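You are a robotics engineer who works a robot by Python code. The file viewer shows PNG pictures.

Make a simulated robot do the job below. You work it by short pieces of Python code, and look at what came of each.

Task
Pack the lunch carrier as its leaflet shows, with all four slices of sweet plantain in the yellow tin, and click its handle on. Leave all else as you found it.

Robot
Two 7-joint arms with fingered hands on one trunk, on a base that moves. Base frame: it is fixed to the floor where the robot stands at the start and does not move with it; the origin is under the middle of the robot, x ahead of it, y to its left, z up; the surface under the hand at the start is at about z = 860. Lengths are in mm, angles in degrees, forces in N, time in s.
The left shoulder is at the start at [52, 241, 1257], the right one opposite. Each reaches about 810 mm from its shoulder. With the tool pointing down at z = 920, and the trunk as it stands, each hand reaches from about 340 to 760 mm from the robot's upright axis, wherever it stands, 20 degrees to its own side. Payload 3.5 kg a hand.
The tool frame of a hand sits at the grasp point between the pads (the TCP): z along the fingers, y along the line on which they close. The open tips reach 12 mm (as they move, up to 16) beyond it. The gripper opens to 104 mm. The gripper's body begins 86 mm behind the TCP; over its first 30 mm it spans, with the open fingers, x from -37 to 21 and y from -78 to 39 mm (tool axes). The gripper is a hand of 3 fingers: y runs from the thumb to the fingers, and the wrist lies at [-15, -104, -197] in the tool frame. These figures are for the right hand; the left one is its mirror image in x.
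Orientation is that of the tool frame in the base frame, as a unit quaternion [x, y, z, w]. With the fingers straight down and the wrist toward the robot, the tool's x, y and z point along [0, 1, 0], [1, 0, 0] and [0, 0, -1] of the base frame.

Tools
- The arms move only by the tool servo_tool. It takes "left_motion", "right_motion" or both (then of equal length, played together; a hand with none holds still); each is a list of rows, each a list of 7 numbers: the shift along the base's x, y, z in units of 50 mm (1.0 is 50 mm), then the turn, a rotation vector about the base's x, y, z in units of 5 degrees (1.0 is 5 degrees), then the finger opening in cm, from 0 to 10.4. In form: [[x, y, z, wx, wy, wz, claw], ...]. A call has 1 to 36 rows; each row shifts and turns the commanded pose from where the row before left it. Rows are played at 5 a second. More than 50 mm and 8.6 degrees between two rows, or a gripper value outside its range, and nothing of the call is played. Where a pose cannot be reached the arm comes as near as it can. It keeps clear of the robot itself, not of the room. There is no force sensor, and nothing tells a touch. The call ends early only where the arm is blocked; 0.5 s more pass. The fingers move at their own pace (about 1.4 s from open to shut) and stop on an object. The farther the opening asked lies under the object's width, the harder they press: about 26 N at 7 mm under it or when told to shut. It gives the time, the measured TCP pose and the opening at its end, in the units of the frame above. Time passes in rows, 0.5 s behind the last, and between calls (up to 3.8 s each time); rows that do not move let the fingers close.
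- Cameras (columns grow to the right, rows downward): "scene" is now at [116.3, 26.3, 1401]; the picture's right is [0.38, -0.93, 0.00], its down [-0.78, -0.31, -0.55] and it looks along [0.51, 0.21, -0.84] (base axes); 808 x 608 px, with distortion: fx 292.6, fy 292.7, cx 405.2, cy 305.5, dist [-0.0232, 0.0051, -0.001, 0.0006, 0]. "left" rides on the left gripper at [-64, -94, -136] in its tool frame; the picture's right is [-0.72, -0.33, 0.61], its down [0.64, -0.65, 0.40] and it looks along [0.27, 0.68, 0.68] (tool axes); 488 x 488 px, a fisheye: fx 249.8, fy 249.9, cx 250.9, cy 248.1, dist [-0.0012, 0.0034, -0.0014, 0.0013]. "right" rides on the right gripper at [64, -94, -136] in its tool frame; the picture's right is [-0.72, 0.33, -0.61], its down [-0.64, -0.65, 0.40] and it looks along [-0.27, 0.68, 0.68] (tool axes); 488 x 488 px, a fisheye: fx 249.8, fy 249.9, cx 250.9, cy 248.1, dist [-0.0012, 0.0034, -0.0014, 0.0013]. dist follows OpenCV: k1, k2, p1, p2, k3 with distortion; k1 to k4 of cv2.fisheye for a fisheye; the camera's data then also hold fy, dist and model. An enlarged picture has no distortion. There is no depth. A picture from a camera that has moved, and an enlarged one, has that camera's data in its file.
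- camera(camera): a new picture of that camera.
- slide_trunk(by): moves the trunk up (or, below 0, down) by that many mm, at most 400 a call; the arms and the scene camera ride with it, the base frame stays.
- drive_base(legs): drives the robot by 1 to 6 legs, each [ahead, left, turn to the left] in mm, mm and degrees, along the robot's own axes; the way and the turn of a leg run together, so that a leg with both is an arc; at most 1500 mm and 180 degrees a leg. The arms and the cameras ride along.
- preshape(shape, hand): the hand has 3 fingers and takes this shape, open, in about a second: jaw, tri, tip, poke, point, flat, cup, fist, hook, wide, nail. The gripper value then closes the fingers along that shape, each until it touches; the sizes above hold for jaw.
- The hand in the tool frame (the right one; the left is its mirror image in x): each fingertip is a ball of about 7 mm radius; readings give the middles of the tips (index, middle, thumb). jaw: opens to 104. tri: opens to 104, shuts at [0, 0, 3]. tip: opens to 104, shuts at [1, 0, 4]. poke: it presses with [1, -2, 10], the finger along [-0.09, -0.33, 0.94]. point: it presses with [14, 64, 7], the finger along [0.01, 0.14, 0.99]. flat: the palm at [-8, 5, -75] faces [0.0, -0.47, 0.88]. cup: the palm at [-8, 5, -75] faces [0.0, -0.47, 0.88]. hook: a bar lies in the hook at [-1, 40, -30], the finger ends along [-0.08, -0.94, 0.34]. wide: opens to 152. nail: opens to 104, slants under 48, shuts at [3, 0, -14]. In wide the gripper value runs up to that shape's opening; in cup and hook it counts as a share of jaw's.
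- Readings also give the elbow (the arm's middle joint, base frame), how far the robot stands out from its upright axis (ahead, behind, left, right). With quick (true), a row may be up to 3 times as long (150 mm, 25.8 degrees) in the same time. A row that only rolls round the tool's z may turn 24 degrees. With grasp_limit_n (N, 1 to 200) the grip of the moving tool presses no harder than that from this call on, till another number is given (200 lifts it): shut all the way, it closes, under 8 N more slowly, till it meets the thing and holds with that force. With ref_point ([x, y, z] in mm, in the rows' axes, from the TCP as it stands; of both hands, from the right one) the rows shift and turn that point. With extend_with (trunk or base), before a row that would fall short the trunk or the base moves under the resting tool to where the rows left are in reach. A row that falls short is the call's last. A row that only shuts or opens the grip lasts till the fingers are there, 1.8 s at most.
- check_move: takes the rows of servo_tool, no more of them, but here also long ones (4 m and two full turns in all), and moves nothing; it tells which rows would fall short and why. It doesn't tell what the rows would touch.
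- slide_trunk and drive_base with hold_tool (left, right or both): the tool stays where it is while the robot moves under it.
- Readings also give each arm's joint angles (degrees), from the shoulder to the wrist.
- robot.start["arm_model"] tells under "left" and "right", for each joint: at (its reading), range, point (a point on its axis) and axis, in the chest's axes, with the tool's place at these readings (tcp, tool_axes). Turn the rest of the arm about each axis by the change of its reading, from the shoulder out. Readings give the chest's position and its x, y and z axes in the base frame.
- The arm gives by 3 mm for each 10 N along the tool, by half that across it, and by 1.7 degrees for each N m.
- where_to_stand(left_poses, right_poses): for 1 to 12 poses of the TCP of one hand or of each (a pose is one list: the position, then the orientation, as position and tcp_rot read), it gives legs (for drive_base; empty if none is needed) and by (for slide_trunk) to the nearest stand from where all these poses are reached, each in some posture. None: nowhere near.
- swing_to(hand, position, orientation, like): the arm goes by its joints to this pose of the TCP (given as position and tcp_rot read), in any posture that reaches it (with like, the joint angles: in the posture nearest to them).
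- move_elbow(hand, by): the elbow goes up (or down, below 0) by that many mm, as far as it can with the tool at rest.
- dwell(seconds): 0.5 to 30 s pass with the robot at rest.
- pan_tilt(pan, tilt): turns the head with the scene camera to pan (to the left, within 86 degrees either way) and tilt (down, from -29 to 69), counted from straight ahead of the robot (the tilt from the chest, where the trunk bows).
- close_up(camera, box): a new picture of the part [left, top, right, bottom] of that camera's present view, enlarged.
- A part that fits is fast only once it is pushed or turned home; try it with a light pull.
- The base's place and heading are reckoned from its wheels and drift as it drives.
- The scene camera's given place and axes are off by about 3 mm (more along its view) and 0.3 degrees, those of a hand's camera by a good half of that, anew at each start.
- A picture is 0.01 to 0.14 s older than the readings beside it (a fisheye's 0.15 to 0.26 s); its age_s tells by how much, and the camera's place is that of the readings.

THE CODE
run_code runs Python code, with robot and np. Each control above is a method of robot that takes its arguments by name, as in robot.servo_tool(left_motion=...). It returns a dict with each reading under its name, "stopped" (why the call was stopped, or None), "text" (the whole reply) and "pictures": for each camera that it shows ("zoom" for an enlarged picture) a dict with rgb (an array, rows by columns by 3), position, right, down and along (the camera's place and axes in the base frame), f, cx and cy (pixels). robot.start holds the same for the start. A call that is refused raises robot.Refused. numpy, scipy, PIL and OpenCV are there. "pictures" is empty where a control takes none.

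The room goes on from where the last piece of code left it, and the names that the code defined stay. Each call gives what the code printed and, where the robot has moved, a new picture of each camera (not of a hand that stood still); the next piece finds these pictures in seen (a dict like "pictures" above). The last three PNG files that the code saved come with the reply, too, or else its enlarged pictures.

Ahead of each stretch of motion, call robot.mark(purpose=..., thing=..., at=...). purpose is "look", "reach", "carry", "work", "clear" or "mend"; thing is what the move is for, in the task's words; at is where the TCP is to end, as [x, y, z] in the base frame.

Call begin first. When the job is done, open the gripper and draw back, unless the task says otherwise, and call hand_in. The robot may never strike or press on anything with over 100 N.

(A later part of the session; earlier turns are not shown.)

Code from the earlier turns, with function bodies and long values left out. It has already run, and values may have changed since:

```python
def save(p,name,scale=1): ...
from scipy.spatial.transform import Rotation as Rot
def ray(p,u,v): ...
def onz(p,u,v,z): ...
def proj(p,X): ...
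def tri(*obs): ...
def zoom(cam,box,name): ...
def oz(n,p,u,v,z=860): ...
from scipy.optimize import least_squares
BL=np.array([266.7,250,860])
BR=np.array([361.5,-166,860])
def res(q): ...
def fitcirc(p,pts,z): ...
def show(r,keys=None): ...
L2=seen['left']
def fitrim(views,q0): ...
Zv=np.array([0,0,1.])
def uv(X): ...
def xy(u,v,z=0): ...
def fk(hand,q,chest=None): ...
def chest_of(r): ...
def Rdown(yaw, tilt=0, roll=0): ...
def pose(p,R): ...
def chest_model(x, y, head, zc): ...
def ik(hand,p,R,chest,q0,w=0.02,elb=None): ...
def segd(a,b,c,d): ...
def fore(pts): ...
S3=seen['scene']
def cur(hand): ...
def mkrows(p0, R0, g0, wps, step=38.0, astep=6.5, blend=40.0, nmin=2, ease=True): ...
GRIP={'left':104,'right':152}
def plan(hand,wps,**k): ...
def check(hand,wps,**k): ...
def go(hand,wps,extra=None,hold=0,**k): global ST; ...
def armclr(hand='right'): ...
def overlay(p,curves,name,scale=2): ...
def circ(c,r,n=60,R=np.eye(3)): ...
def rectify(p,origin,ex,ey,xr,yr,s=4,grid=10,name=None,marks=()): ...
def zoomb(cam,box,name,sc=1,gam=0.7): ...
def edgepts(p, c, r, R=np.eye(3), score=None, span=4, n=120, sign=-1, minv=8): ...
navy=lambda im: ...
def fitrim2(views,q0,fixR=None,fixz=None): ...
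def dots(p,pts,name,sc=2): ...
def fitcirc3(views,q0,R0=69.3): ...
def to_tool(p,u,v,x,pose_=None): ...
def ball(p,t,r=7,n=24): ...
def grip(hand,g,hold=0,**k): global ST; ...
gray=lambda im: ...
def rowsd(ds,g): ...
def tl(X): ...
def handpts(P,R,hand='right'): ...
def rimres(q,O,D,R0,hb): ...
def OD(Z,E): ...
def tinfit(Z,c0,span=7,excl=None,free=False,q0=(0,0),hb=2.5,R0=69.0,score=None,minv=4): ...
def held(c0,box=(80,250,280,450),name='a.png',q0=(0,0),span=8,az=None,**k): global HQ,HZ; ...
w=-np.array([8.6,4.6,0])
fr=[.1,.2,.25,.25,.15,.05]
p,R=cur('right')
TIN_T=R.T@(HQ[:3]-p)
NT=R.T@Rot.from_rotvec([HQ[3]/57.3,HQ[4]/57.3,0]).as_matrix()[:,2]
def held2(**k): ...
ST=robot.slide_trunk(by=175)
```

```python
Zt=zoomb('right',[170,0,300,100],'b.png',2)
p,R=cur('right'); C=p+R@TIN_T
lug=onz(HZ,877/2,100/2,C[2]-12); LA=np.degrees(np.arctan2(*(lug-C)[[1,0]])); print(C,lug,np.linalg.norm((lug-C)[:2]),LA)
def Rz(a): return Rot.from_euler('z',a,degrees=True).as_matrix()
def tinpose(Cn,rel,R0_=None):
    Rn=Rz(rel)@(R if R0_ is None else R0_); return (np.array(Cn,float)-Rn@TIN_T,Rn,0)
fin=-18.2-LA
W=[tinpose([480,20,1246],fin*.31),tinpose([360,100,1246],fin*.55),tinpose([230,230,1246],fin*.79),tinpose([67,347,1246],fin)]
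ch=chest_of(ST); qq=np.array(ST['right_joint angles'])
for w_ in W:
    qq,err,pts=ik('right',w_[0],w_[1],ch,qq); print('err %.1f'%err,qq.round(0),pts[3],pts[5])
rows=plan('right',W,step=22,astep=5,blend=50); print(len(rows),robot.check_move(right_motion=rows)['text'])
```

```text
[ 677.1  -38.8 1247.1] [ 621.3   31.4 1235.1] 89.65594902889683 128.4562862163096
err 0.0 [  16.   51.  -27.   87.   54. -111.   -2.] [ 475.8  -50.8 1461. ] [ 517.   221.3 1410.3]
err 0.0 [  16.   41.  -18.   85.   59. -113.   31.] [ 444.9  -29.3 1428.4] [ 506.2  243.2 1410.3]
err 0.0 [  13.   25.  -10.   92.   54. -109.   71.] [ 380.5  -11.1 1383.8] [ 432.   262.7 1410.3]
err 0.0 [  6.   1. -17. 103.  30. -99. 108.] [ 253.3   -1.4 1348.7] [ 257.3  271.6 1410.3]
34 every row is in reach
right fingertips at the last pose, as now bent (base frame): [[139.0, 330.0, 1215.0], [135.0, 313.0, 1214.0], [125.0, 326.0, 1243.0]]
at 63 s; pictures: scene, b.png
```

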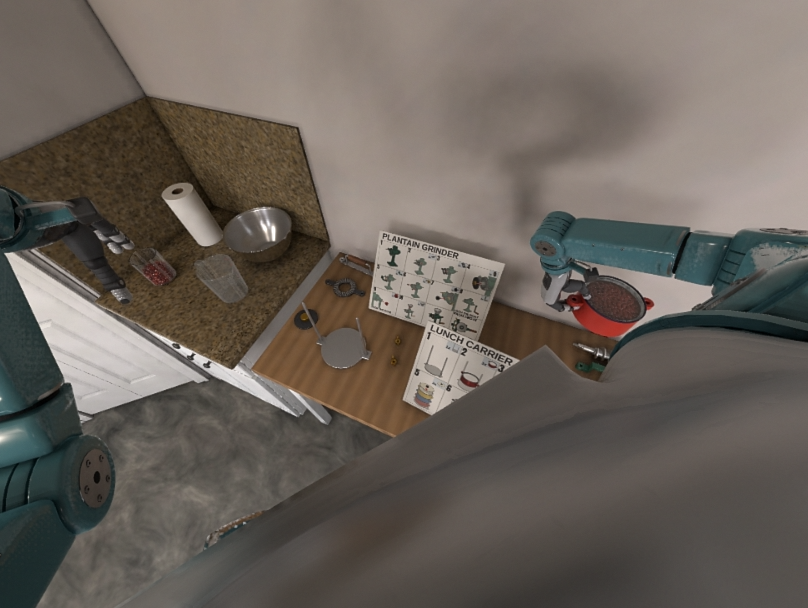

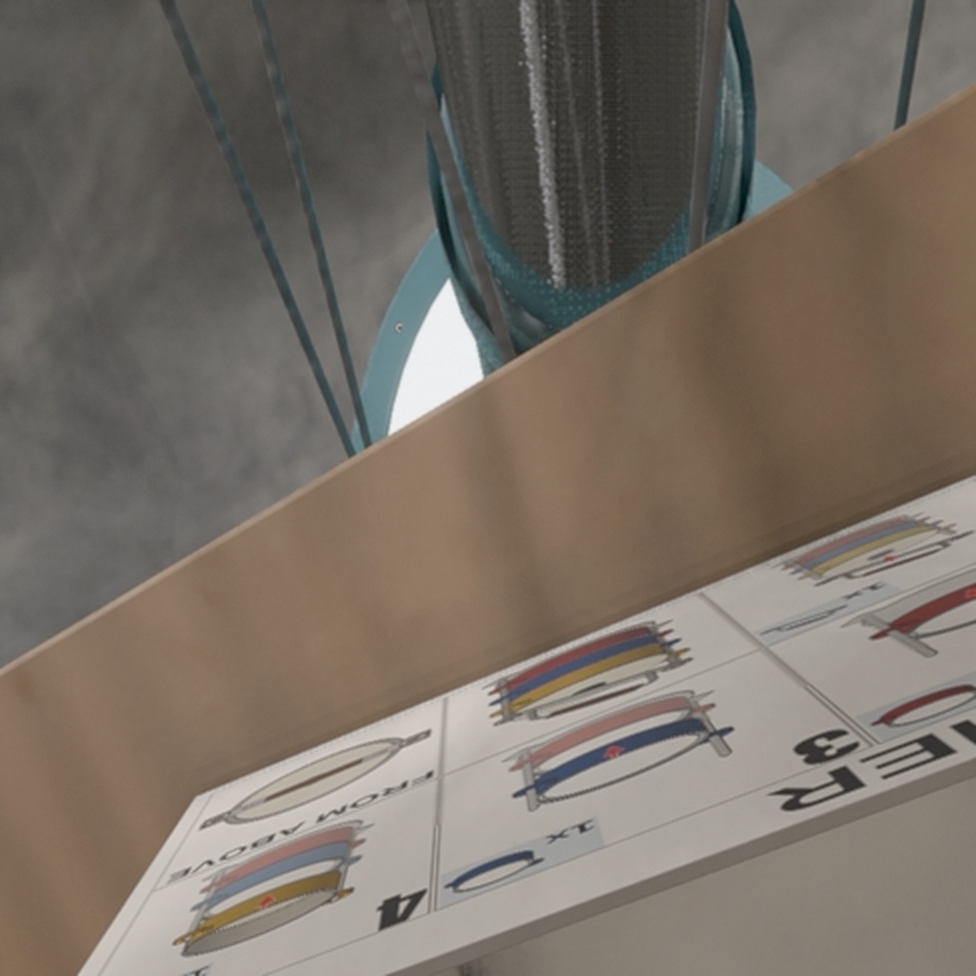

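```python
W=[tinpose([495,25,1246],fin*.31),tinpose([385,120,1246],fin*.55),tinpose([260,260,1246],fin*.79),tinpose([72,362,1246],fin)]
rows=plan('right',W,step=22,astep=5,blend=50); c=robot.check_move(right_motion=rows); print(len(rows),c['text'])
if 'every row is in reach' in c['text']:
    r=go('right',W,step=22,astep=5,blend=50); held2()
```

```text
34 every row is in reach
right fingertips at the last pose, as now bent (base frame): [[144.0, 345.0, 1215.0], [140.0, 328.0, 1214.0], [130.0, 341.0, 1243.0]]
stopped None | pos [ 138.8  340.  1233.7] err [0.4 0.4 1.9] rot err [ 0.2 -0.1 -0.2] grip 0.0 
 joints [17.6, 18.9, -36.2, 100.9, 47.0, -85.4, 124.6] elbow [349.3, 22.6, 1371.3] tips [[5.6, -1.3, 0.0], [-11.3, 0.0, 1.8], [-1.6, 10.0, -3.4]] chest [-0.1, -1.1, 1643.2]
Traceback (most recent call last):
  File "code53", line 3, in held2
    p,R=cur('right'); n=R@NT; return held(p+R@TIN_T,q0=(-n[1]*57.3,n[0]*57.3),span=5,**k)
                                     ~~~~^^^^^^^^^^^^^^^^^^^^^^^^^^^^^^^^^^^^^^^^^^^^^^^^
  File "code50", line 10, in held
    q,E=tinfit(HZ,c0,excl=lambda u,v:(u>th[0]-25 and abs(v-th[1]-10)<50),free=True,q0=q0,span=span,hb=3.7,**k)
        ~~~~~~^^^^^^^^^^^^^^^^^^^^^^^^^^^^^^^^^^^^^^^^^^^^^^^^^^^^^^^^^^^^^^^^^^^^^^^^^^^^^^^^^^^^^^^^^^^^^^^^
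  File "code49", line 18, in tinfit
    O,D=OD(Z,E)
        ~~^^^^^
  File "code49", line 8, in OD
    rays=[ray(Z,u,v) for u,v in np.array(E)[:,:2]]; return np.array([o for o,d in rays]),np.array([d for o,d in rays])
                                ~~~~~~~~~~~^^^^^^
IndexError: too many indices for array: array is 1-dimensional, but 2 were indexed
at 71 s; pictures: scene, right, a.png
```

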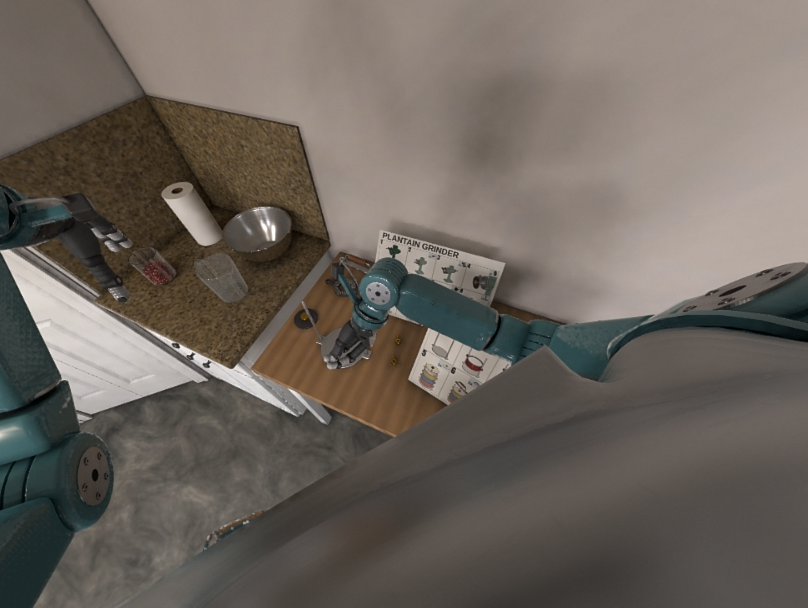

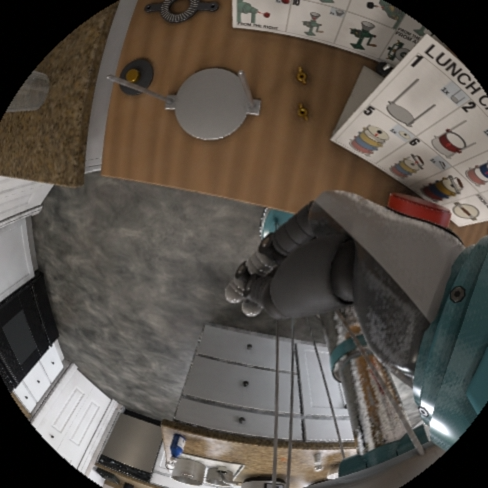

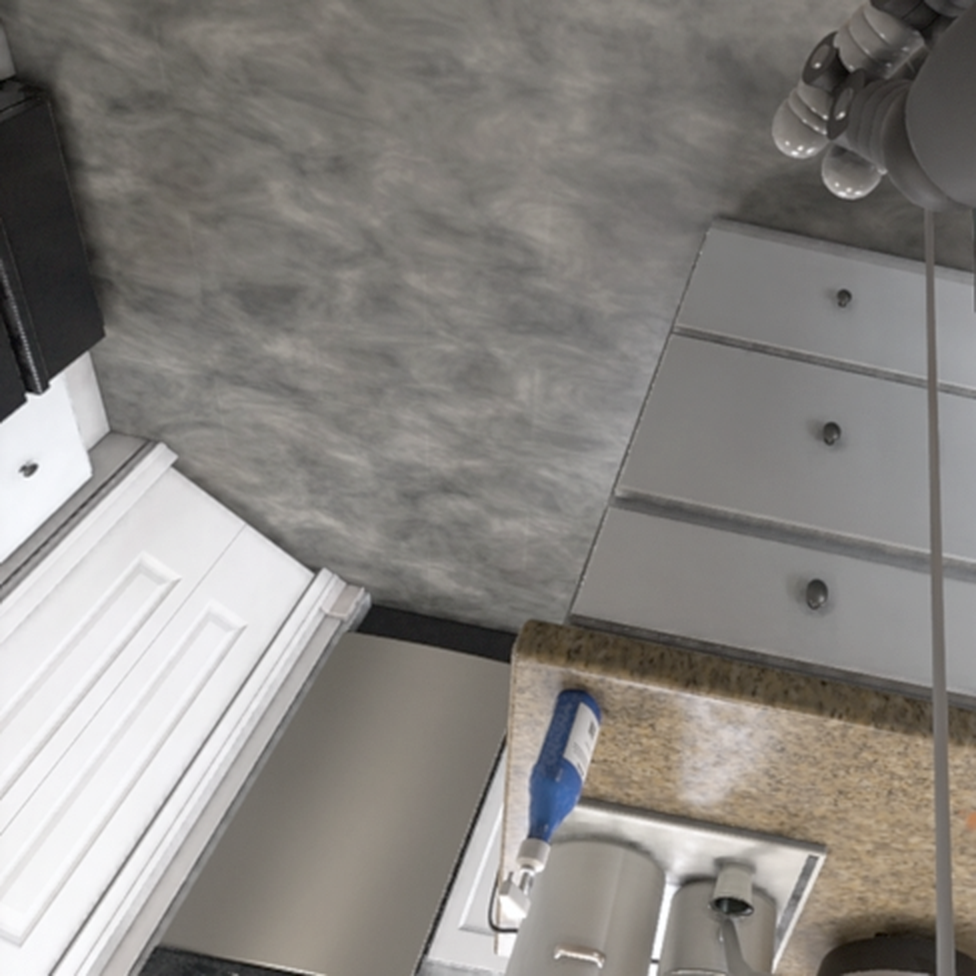

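```python
R16=seen['right'];S16=seen['scene']
Z16=zoomb('right',[370,150,488,268],'a.png',2)
Z16b=zoomb('right',[310,20,488,240],'b.png',2)
Z16c=zoomb('scene',[280,300,560,460],'c.png',1)
print('leaflet BL now',uv(onz(R16,331,139,860)),uv(onz(S16,408,378,860)),'before',uv(onz(S3,403,381,860)))
```

```text
leaflet BL now [391.6 169.5 860. ] [400.6 174.1 860. ] before [330.4 161.9 860. ]
at 71 s; pictures: a.png, b.png, c.png
```

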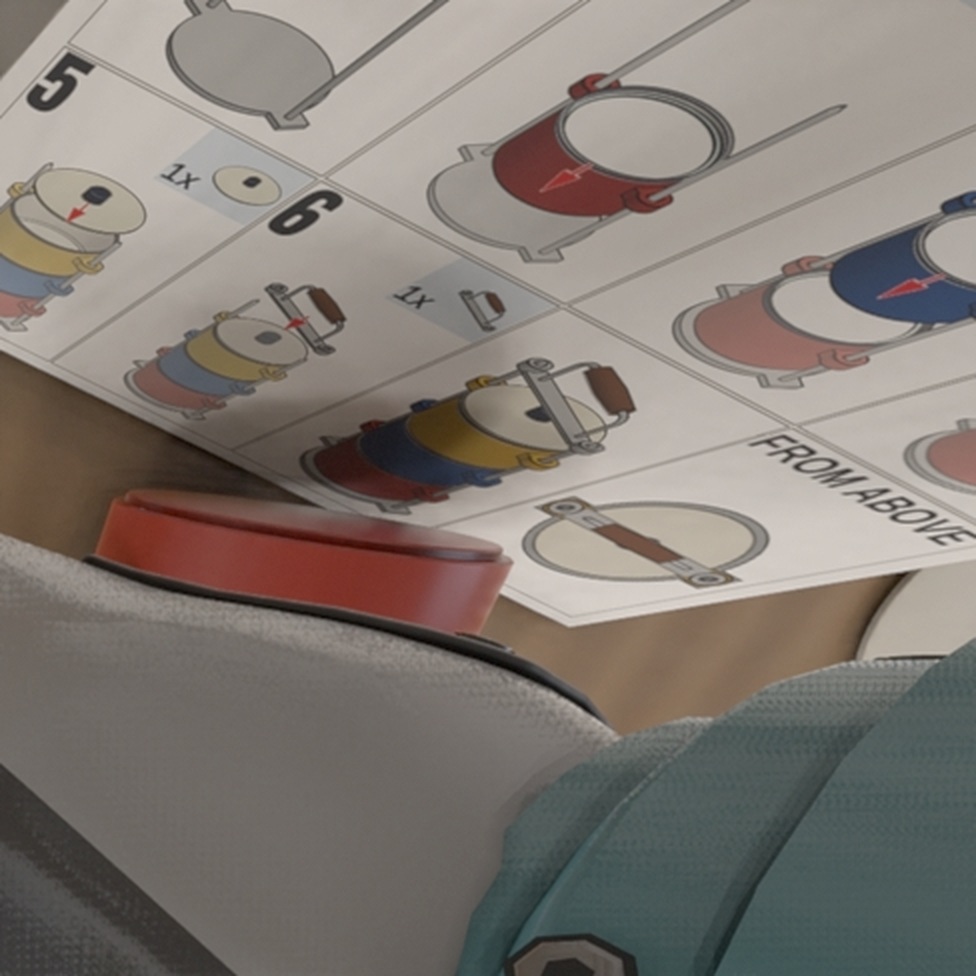

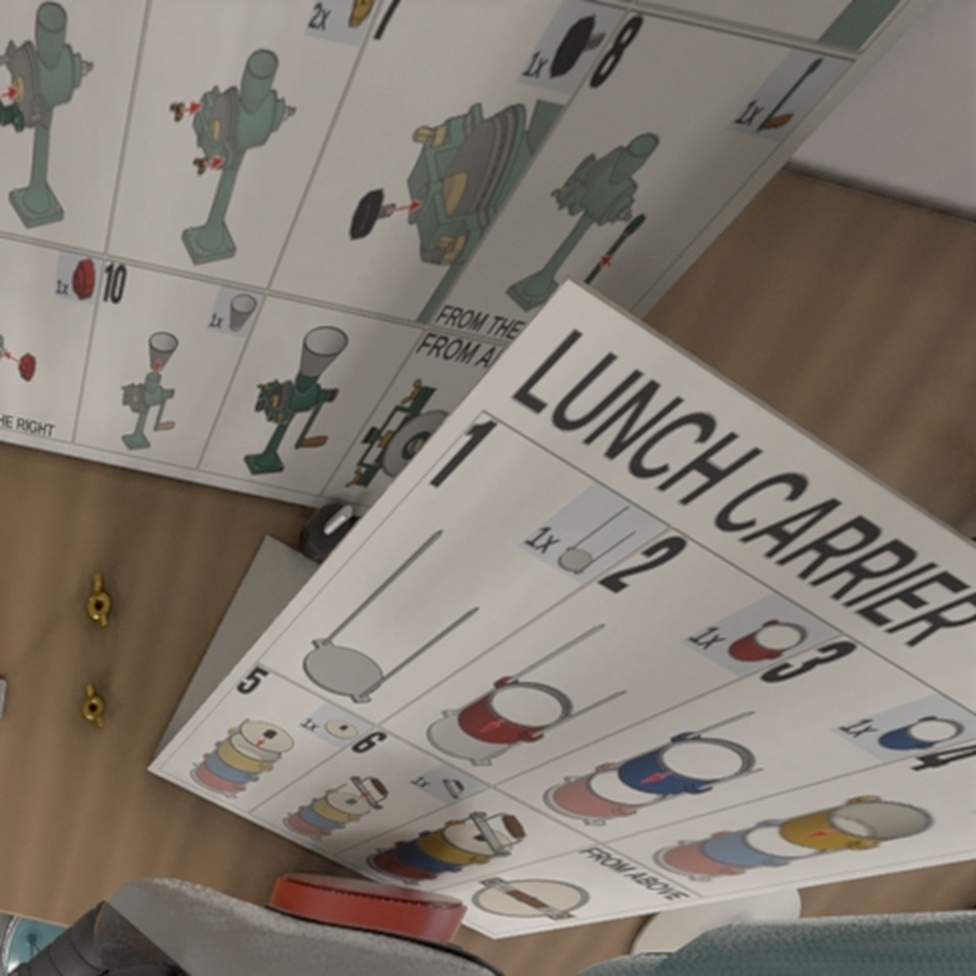

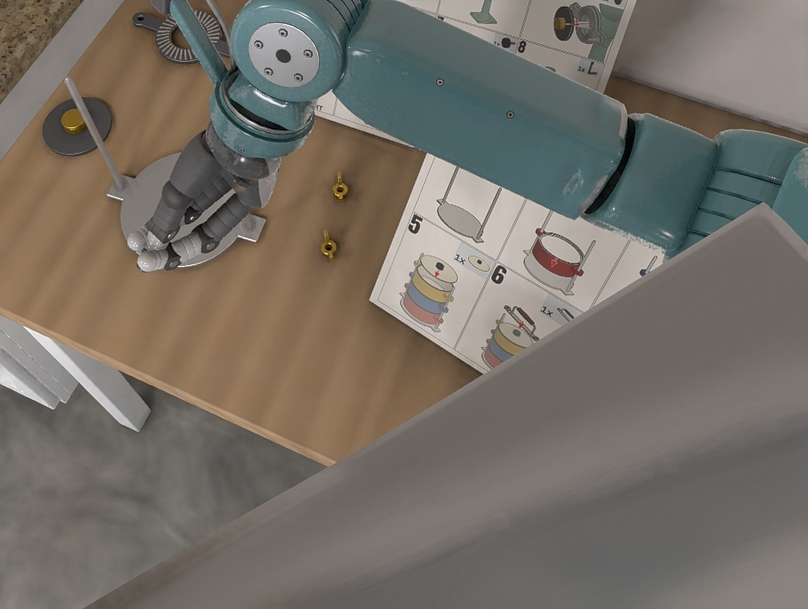

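```python
pts=np.array([(125,493),(140,503),(200,520),(300,540),(400,553),(480,557),(503,550),(470,535),(400,519),(300,503),(200,491),(150,488)])/2
print(fitcirc3([(Z16,pts)],[*xy(260,-80)[:2],930,0,0],R0=65.5))
for z in (925,930,935): f=fitcirc(Z16,pts,z); print(z,uv(f[0][:2]),f[0][2],f[1])
print('leaflet BR now',uv(onz(Z16,567/2,627/2,860)),'before',uv(Rz(1.1)@BR),'BL before',uv(Rz(1.1)@BL))
print('front edge',[uv(onz(R16,*q,860)) for q in [(105,176),(200,193),(260,206)]])
print('foot corner',uv(onz(Z16b,270/2,536/2,862)),'black knob',uv(onz(Z16b,335/2,530/2,870)),'before',uv(onz(L2,354,374,870)))
```

```text
(array([ 201.3,  333. , 1338.9,   -0.2,  -56.4]), [0.0, 0.0, 0.0], 12)
925 [8472.3  696.1] 8172.646057997384 [ 0.3  3.3  6.3  8.   7.   3.7 -0.6 -4.7 -7.  -7.3 -5.6 -3.5]
930 [8358.1  689.3] 8057.9964220019865 [ 0.3  3.3  6.2  7.9  6.9  3.7 -0.5 -4.7 -6.9 -7.2 -5.6 -3.5]
935 [8281.  686.] 7980.610698360879 [ 0.2  3.3  6.2  7.8  6.9  3.7 -0.5 -4.6 -6.9 -7.1 -5.5 -3.4]
leaflet BR now [ 316.6 -248.2  860. ] before [ 299.9 -261.3  860. ] BL before [326.4 164.5 860. ]
front edge [array([206.4, 658.8, 860. ]), array([210.9, 408.7, 860. ]), array([213.3, 276.1, 860. ])]
foot corner [578.5 136.1 862. ] black knob [588.8  89.7 870. ] before [561.6  96.6 870. ]
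at 71 s; pictures: none, as the robot has not moved
```

```python
print([uv(onz(Z16,u,v,950)) for u,v in pts[[0,6]]])
Pl=xy(370,-70,1235)
robot.mark(purpose='look',thing='red tin',at=[float(x) for x in Pl])
W=[(xy(340,90,1235),Rdown(5,-45),50),(Pl,Rdown(18,-33),70)]
c=check('right',W,step=35,astep=6)
if 'every row is in reach' in c['text']: r=go('right',W,step=35,astep=6)
```

```text
[array([326.6,  46.4, 950. ]), array([ 341.8, -111. ,  950. ])]
13 rows: every row is in reach
right fingertips at the last pose, as now bent (base frame): [[370.0, 50.0, 1234.0], [375.0, 34.0, 1232.0], [383.0, 46.0, 1231.0]]
stopped None | pos [ 369.7   46.4 1234.6] err [-4.2  1.9 -0.4] rot err [-0.1  0.4 -0.3] grip 57.6 
 joints [-32.2, 93.9, -23.1, 137.3, 41.2, -54.9, 119.4] elbow [528.2, -129.6, 1638.6] tips [[5.7, 38.1, 4.7], [-10.7, 37.7, 4.1], [-0.3, -38.1, 2.4]] chest [-0.7, -0.3, 1645.3]
at 74 s; pictures: scene, right
```

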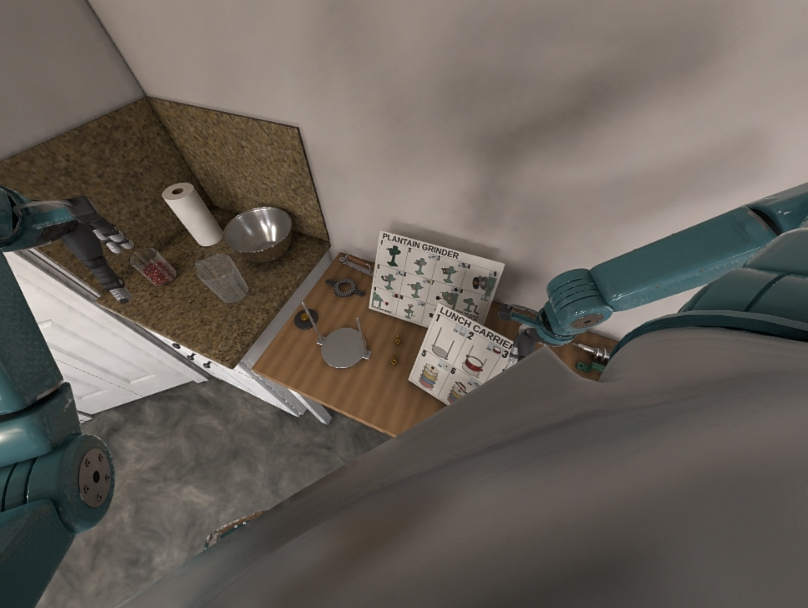

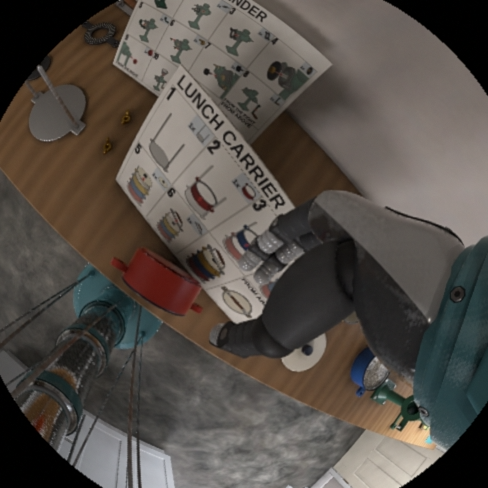

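```python
R17=seen['right']
Z17=zoomb('right',[100,225,220,345],'a.png',2)
Z17b=zoomb('right',[0,230,230,470],'b.png',2)
```

```text
at 74 s; pictures: a.png, b.png
```

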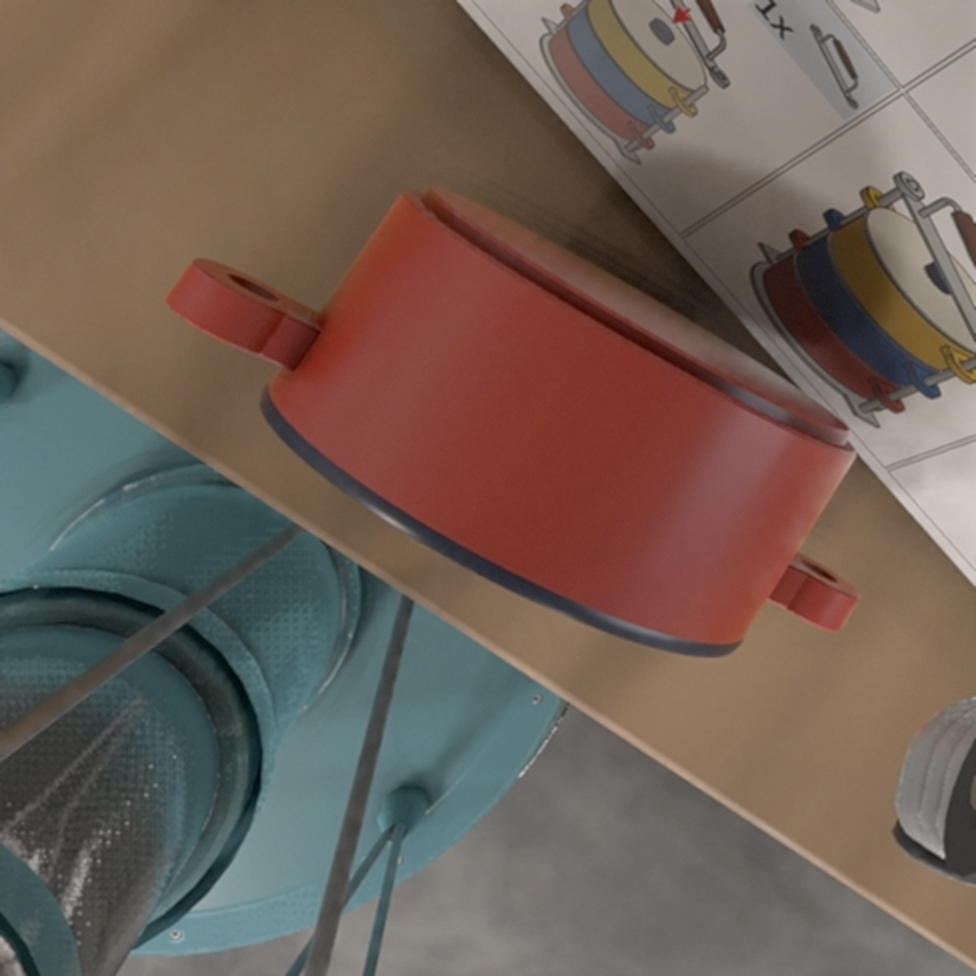

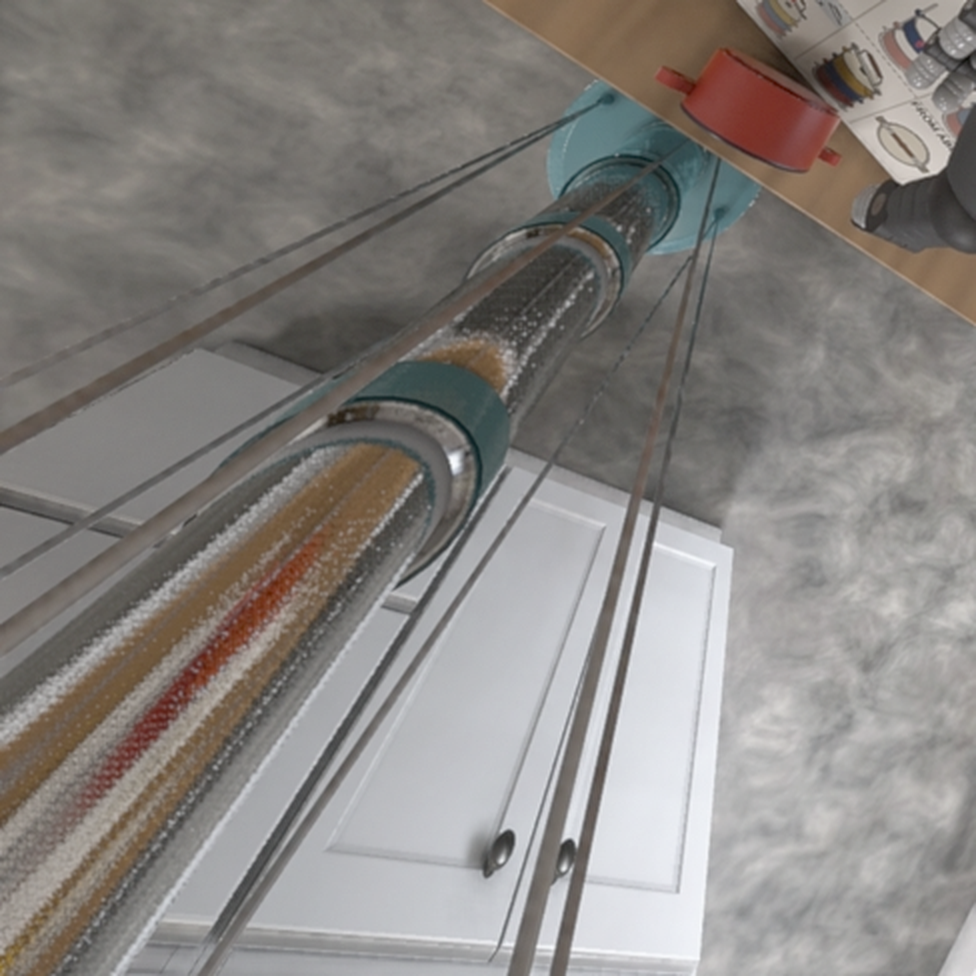

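```python
def tinR(yaw,roll,pitch=90):
    # tin axes: x lug line, z cover normal; upright pose has tin y toward 'yaw' (tool y), pitch 90 = cover faces the robot
    y=np.array([np.cos(np.radians(yaw)),np.sin(np.radians(yaw)),0]); x=np.cross(y,Zv); R=np.stack([x,y,Zv],1)
    return R@Rot.from_euler('x',pitch,degrees=True).as_matrix()@Rot.from_euler('z',roll,degrees=True).as_matrix()
rim17=np.array([(262,402),(275,428),(320,468),(400,522),(500,578),(600,625),(680,655),(725,656),(742,646)])/2
sh17=np.array([(403,196),(425,222),(480,259),(560,305),(650,355),(740,405),(810,438),(853,450)])/2
def cres(Z,pts,c,n,R0):
    t=np.linspace(0,2*np.pi,720); a=np.cross(n,[0,0,1.]) if abs(n[2])<.9 else np.cross(n,[1.,0,0]); a/=np.linalg.norm(a); b=np.cross(n,a)
    Q=proj(Z,c+R0*(np.cos(t)[:,None]*a+np.sin(t)[:,None]*b)); out=[]
    for p_ in pts:
        d=np.linalg.norm(Q-p_,axis=1); i=min(max(d.argmin(),1),718); e=Q[i+1]-Q[i-1]; e/=np.linalg.norm(e); out.append(e[0]*(p_-Q[i])[1]-e[1]*(p_-Q[i])[0])
    return np.array(out)
def res(x):
    Rt=tinR(x[2],x[3]); c=np.array([x[0],x[1],929.]); n=Rt[:,2]
    l=proj(Z17,[c-Rt[:,0]*85.5-n*23,c+Rt[:,0]*85.5-n*23])-np.array([(253,286),(820,571)])/2
    return np.r_[cres(Z17,rim17,c,n,69),cres(Z17,sh17,c-n*x[4],n,69),l.ravel()]
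s=least_squares(res,[*xy(240,-35)[:2],18,0,64],diff_step=1e-3); print(s.x,s.fun.round(1)); TS=s.x; print('rim centre',uv(TS[:2]))
print('front edge',uv(onz(Z17,0,322/2,860)),uv(onz(Z17,970/2,960/2,860)))
print('island',[uv(onz(R16,*q,0)) for q in [(205,323),(262,334)]],[uv(onz(Z17b,u/2,v/2,0)) for u,v in [(215,342),(720,527)]])
print('island top',tri((R16,160,424),(R16,160,424))[0] if 0 else uv(onz(R16,162,425,910)),uv(onz(R16,300,443,910)))
```

```text
[261.5  30.   25.9  -4.5  67.7] [-15.8  -2.6  13.9  26.9  30.7  24.1   8.9  -9.7 -19.5 -11.   -1.4   4.8   7.3   7.3   5.3  -0.9 -10.5 -12.4  24.4  -9.2  25.4]
rim centre [258.4 -50.1]
front edge [220.7  91.2 860. ] [ 228.  -270.4  860. ]
island [array([-905.8,  432. ,    0. ]), array([-883.2,    9.1,   -0. ])] [array([-899.9,  446.3,    0. ]), array([-855.2, -831.2,    0. ])]
island top [-783.7  457.4  910. ] [-705.2 -147.5  910. ]
at 74 s; pictures: none, as the robot has not moved
```

```python
sh16=np.array([(112,503),(140,510),(200,526),(300,545),(400,558),(480,563),(513,560)])/2
def res(x,both=True):
    Rt=tinR(x[3],x[4],x[5]); c=x[:3]; n=Rt[:,2]
    l=proj(Z17,[c-Rt[:,0]*85.5-n*23,c+Rt[:,0]*85.5-n*23])-np.array([(253,286),(820,571)])/2
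    o=[cres(Z17,rim17,c,n,69),cres(Z17,sh17,c-n*x[6],n,69),l.ravel()]
    if both: o.append(cres(Z16,sh16,c-n*x[6],n,69)*.5)
    return np.concatenate(o)
best=None
for u0 in (235,255,275):
  for pit in (75,90,105):
    s=least_squares(res,[*xy(u0,-40)[:2],929,18,0,pit,64],x_scale=[1,1,1,1,1,1,1],diff_step=None,loss='soft_l1',jac='3-point')
    if best is None or s.cost<best.cost: best=s
print(best.x,best.fun.round(1),uv(best.x[:2])); TS=best.x
Rt=tinR(*TS[3:6]); c=TS[:3]; n=Rt[:,2]
cv=[circ(c,69,90,Rt),circ(c-n*TS[6],69,90,Rt)]+[circ(c+sg*Rt[:,0]*85.5-n*h,14.5,20,Rt) for sg in (1,-1) for h in (12,23)]
overlay(Z17,cv,'a.png',2); overlay(Z16,cv,'b.png',2)
print('lowest rim/shoulder z',cv[0][:,2].min(),cv[1][:,2].min())
```

```text
[275.1  37.2 939.1  25.8 -12.7  88.9  58.8] [ 0.2 -0.2  0.3  0.5  0.2 -0.7 -2.7 -0.7 -0.2 -0.3 -0.8 -1.   0.1  0.9  0.4  1.2 -0.4 -0.5  2.2  0.4  0.2 -2.4 -0.3 -1.  -1.6 -1.5 -0.7  0.4] [273.5 -47.2]
lowest rim/shoulder z 870.1567288637443 869.0111409391242
at 74 s; pictures: a.png, b.png
```

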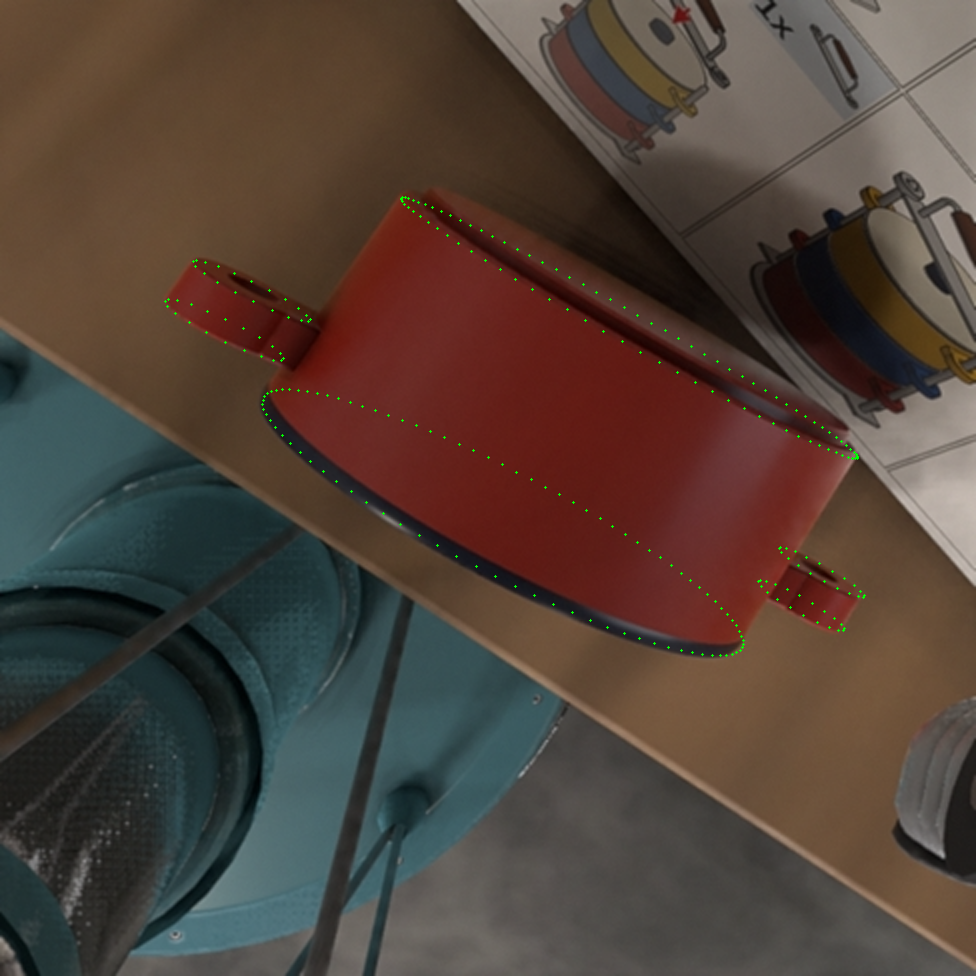

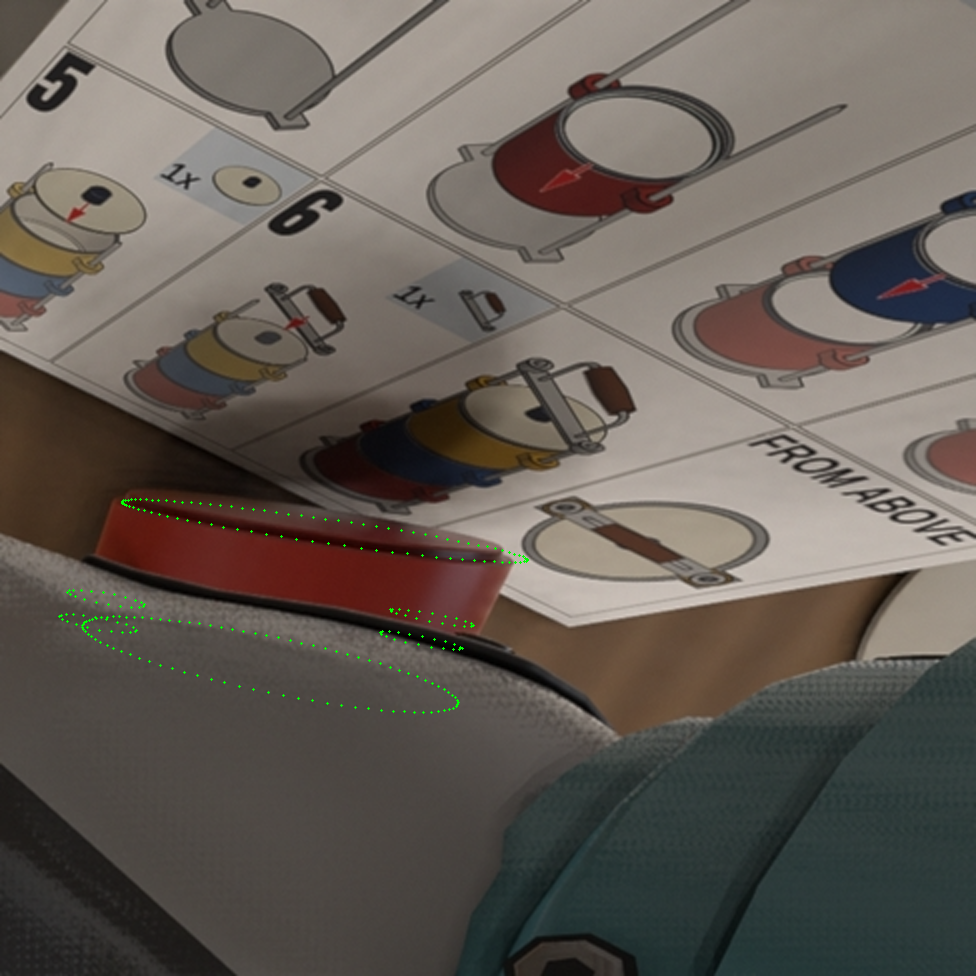

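```python
def base(): x,y,h=ST['robot x, y, heading']; return np.array([x,y,0.]),h
def rob(x,y,z): b,h=base(); return b+Rz(h)@np.array([x,y,z],float)
def plan2(WL,WR,**k):
    a=plan('left',WL,**k); b=plan('right',WR,**k); n=max(len(a),len(b)); k=dict(k); k['nmin']=n
    return plan('left',WL,**k),plan('right',WR,**k)
def go2(WL,WR,chk=True,**k):
    global ST
    a,b=plan2(WL,WR,**k)
    if chk:
        c=robot.check_move(left_motion=a,right_motion=b)
        if 'every row is in reach' not in c['text']: print(c['text']); return None
    ST=robot.servo_tool(left_motion=a,right_motion=b); GRIP['left']=WL[-1][2]; GRIP['right']=WR[-1][2]
    print('stopped',ST['stopped'],'t',ST['t'],'chest',ST['chest position'])
    for h,W in (('left',WL),('right',WR)):
        p,R=cur(h); print(h,p,'err',p-np.array(W[-1][0]),np.degrees(Rot.from_matrix(R@W[-1][1].T).as_rotvec()),'grip',ST[h+'_grip_width'],ST[h+'_joint angles'],'elbow',ST[h+'_elbow'])
    return ST
b,h=base()
robot.mark(purpose='mend',thing='red tin',at=[float(x) for x in xy(310,-42,985)])
GRIP['left']=104
r=go2([(rob(365,150,1370),Rdown(h+18),92)],[(rob(370,-190,1370),Rdown(h+10,0,32),50)],step=35,astep=7)
if r:
    def drive_to(P,H):
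        global ST
        b,h=base(); d=Rz(-h)@(np.array([P[0],P[1],0])-b); ST=robot.drive_base(legs=[[float(d[0]),float(d[1]),float(H-h)]])
        b,h=base(); print('stopped',ST['stopped'],'base table',uv(b[:2]),'heading',h,'wanted',uv(np.array(P)[:2]),H)
    drive_to(xy(-65,-130),7.5)
    ST=robot.pan_tilt(pan=10,tilt=62); show(ST,['_pos','_elb'])
```

```text
stopped None t 76.6 chest [-0.8, -0.7, 1645.0]
left [ -30.3  391.9 1369.7] err [-0.6 -0.9 -0.3] [ 0.1 -0.   0.1] grip 94.2 [47.4, 36.3, -65.0, 135.8, 23.3, -115.4, 88.9] elbow [-306.9, 333.3, 1476.9]
right [ 296.2  290.6 1371.5] err [ 1.3 -0.7  1.5] [ 0.4 -0.5  0.1] grip 50.7 [11.1, 63.2, -24.7, 129.3, 61.1, -50.1, 46.6] elbow [501.6, -86.6, 1508.3]
stopped None base table [-110.9  -69.5] heading 6.6 wanted [ -65. -130.] 7.5
stopped None
left_position [258.0, 93.3, 1369.3]
left_elbow [84.9, 320.2, 1481.9]
right_position [301.1, -248.2, 1370.8]
right_elbow [42.9, -593.3, 1508.7]
at 81 s; pictures: scene, right, left
```

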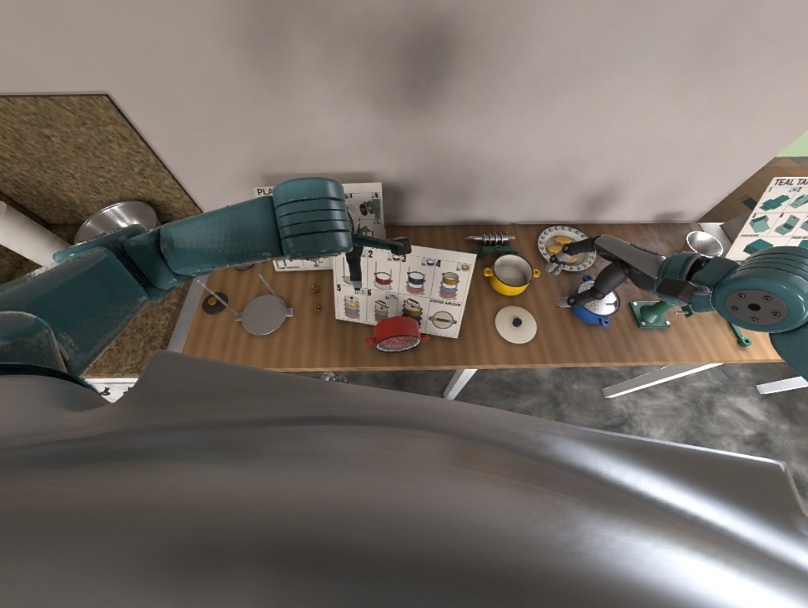

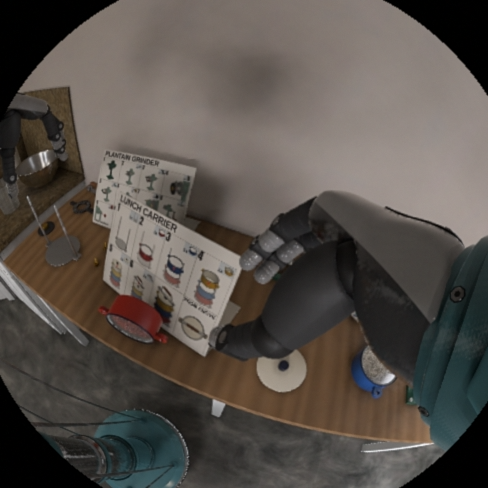

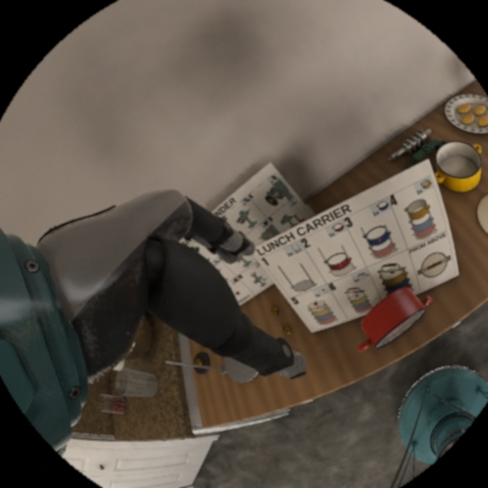

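```python
def drive_to(P,H,**k):
    global ST
    b,h=base(); th=H-h; d=Rz(-h-th/2)@(np.array([P[0],P[1],0])-b)/np.sinc(np.radians(th)/2/np.pi)
    ST=robot.drive_base(legs=[[float(d[0]),float(d[1]),float(th)]],**k)
    b,h=base(); print('stopped',ST['stopped'],'base table',uv(b[:2]),'heading',h,'wanted',uv(np.array(P)[:2]),H)
S18=seen['scene'];L18=seen['left'];R18=seen['right']
Z18s=zoomb('scene',[335,285,470,386],'a.png'); Z18l=zoomb('left',[350,275,440,365],'b.png',2); Z18r=zoomb('right',[90,275,180,365],'c.png',2)
```

```text
at 81 s; pictures: a.png, b.png, c.png
```

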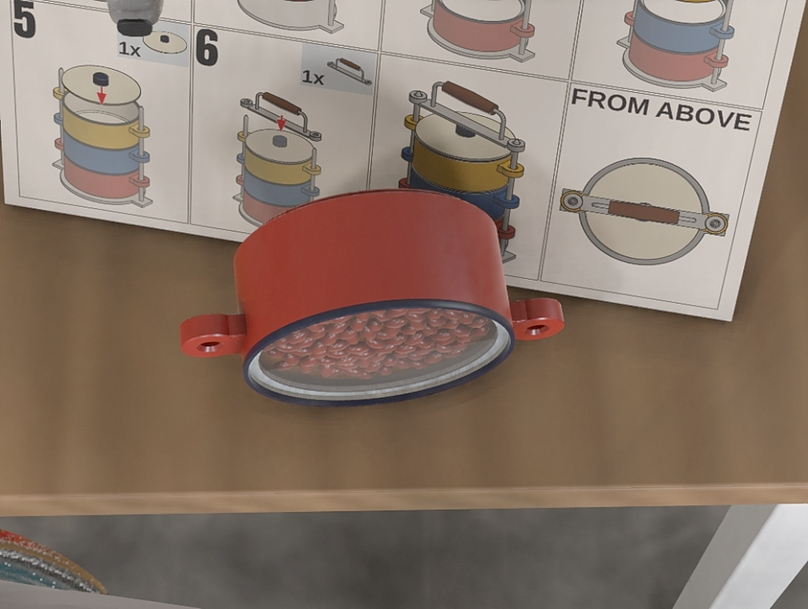

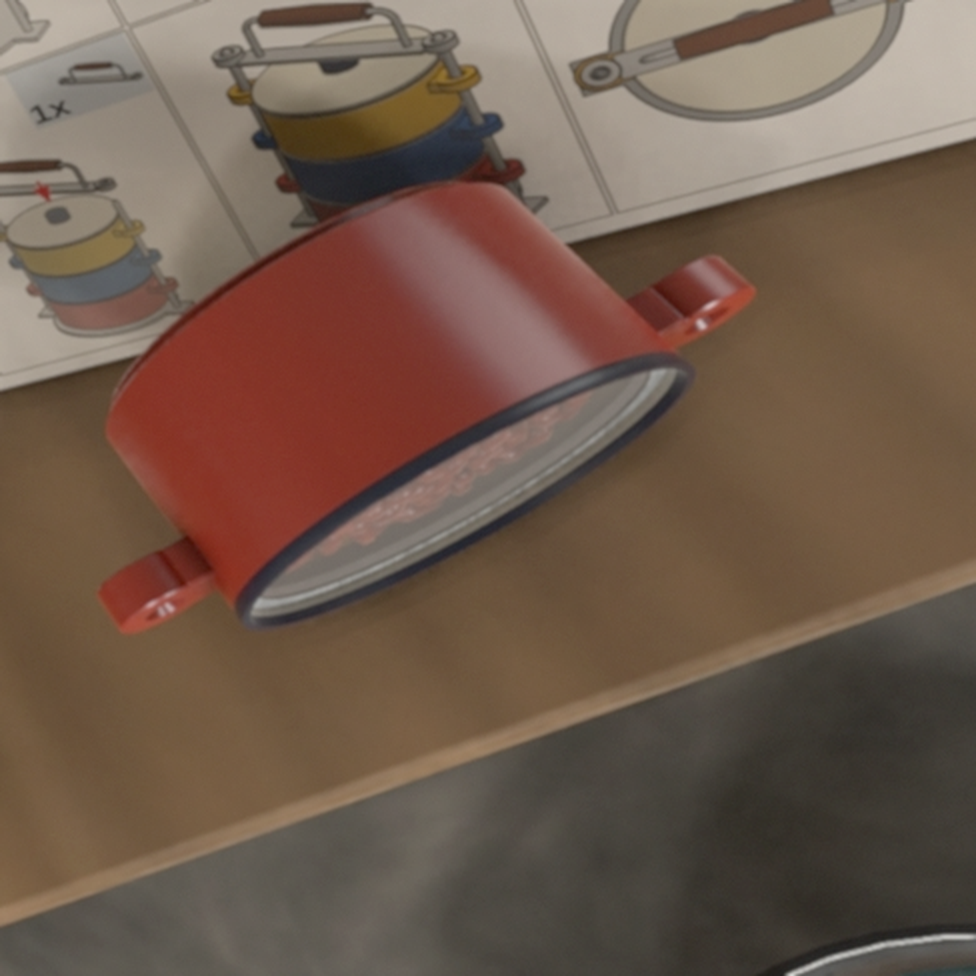

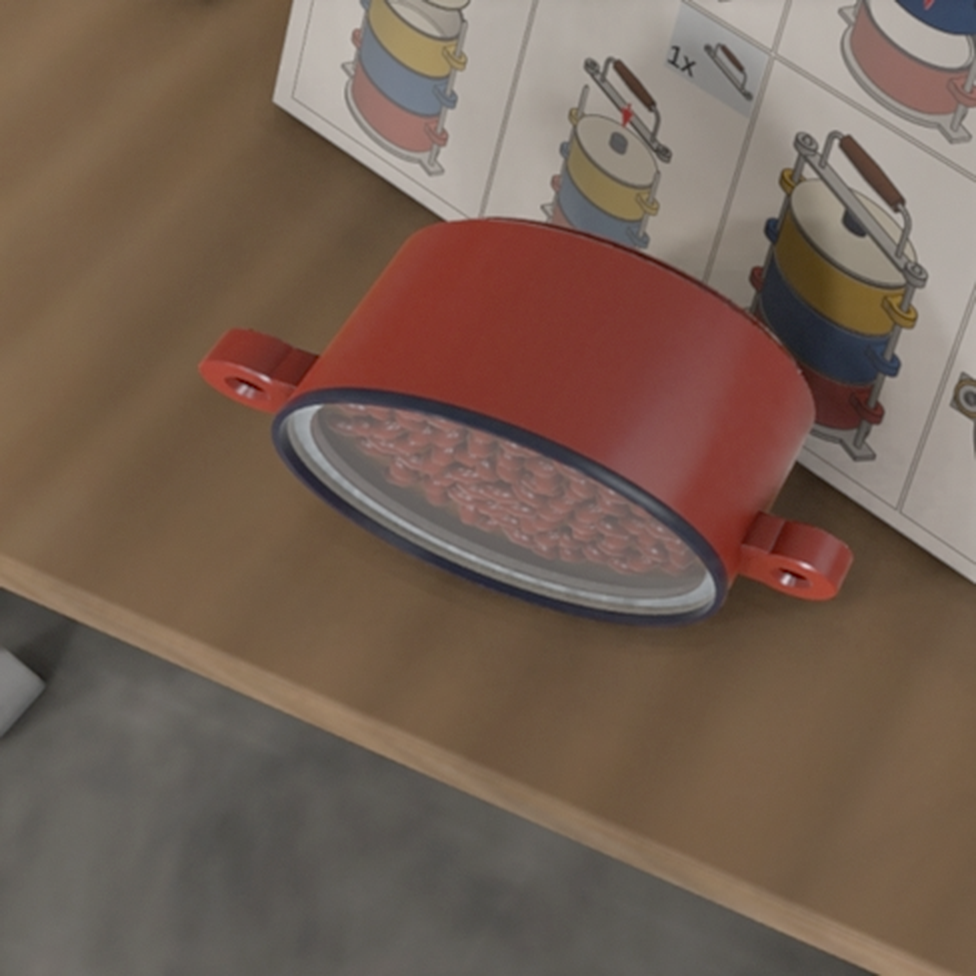

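```python
a,ra=tri((Z18s,210,344),(Z18l,163/2,606/2),(Z18r,246/2,387/2)); b_,rb=tri((Z18s,538,326),(Z18l,706/2,321/2),(Z18r,791/2,577/2))
print(a,ra,b_,rb,np.linalg.norm(a-b_),(a+b_)/2,uv((a+b_)/2)); d=a-b_; print('yaw',np.degrees(np.arctan2(d[1],d[0]))-90,'roll',np.degrees(np.arcsin(d[2]/np.linalg.norm(d))))
rl=np.array([(238,608),(262,570),(330,510),(420,452),(520,402),(600,370),(665,351),(693,372),(670,415),(600,465),(500,525),(400,578),(320,612),(262,627)])/2
rr_=np.array([(273,435),(290,400),(350,388),(440,400),(540,433),(630,480),(700,535),(727,585),(710,615),(660,624),(580,617),(480,588),(380,538),(300,478)])/2
def res(x,Zs):
    Rt=tinR(x[3],0,90); return np.concatenate([cres(Z,P_,x[:3]-Rt[:,2]*1.5,Rt[:,2],69.3) for Z,P_ in Zs])
for Zs in ([(Z18l,rl)],[(Z18r,rr_)],[(Z18l,rl),(Z18r,rr_)]):
    s=least_squares(res,[275,37,930,26],args=(Zs,),jac='3-point',loss='soft_l1'); print(s.x,uv(s.x[:2]),np.abs(s.fun).mean().round(1))
print('edge',uv(onz(Z18s,0,493,860)),uv(onz(Z18s,808,484,860)),'leaflet BL/BR',uv(onz(Z18s,5,204,860)),uv(onz(Z18s,732,321,860)),uv(onz(Z18r,275/2,100/2,860)))
print('table left',uv(onz(S18,184,353,860)),uv(onz(L18,203,427,860)),uv(onz(R18,3,261,860)))
print('frame',uv(onz(S18,264,315,866)),'disc',uv(onz(S18,214,303,868)))
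```

```text
[254.6 110.2 954.1] [2.8, 2.0, 2.6] [322.8 -43.7 919.6] [4.1, 3.1, 2.6] 171.8968688362935 [288.7  33.2 936.8] [285.3 -55.1 936.8]
yaw 23.914715342216212 roll 11.601404828928512
[272.8  28.  966.2  24. ] [268.6 -55.3] 1.5
[274.3  16.9 953.7  24.6] [266.7 -66.4] 1.7
[277.1  28.3 936.3  24.7] [272.8 -56.4] 2.9
edge [231.6 148.7 860. ] [ 227.6 -287.   860. ] leaflet BL/BR [404.  161.6 860. ] [ 322.3 -255.8  860. ] [399.1 166.2 860. ]
table left [287.1 658.  860. ] [231.2 671.7 860. ] [229.8 669.7 860. ]
frame [420.5 413.9 866. ] disc [471.  604.4 868. ]
at 81 s; pictures: none, as the robot has not moved
```

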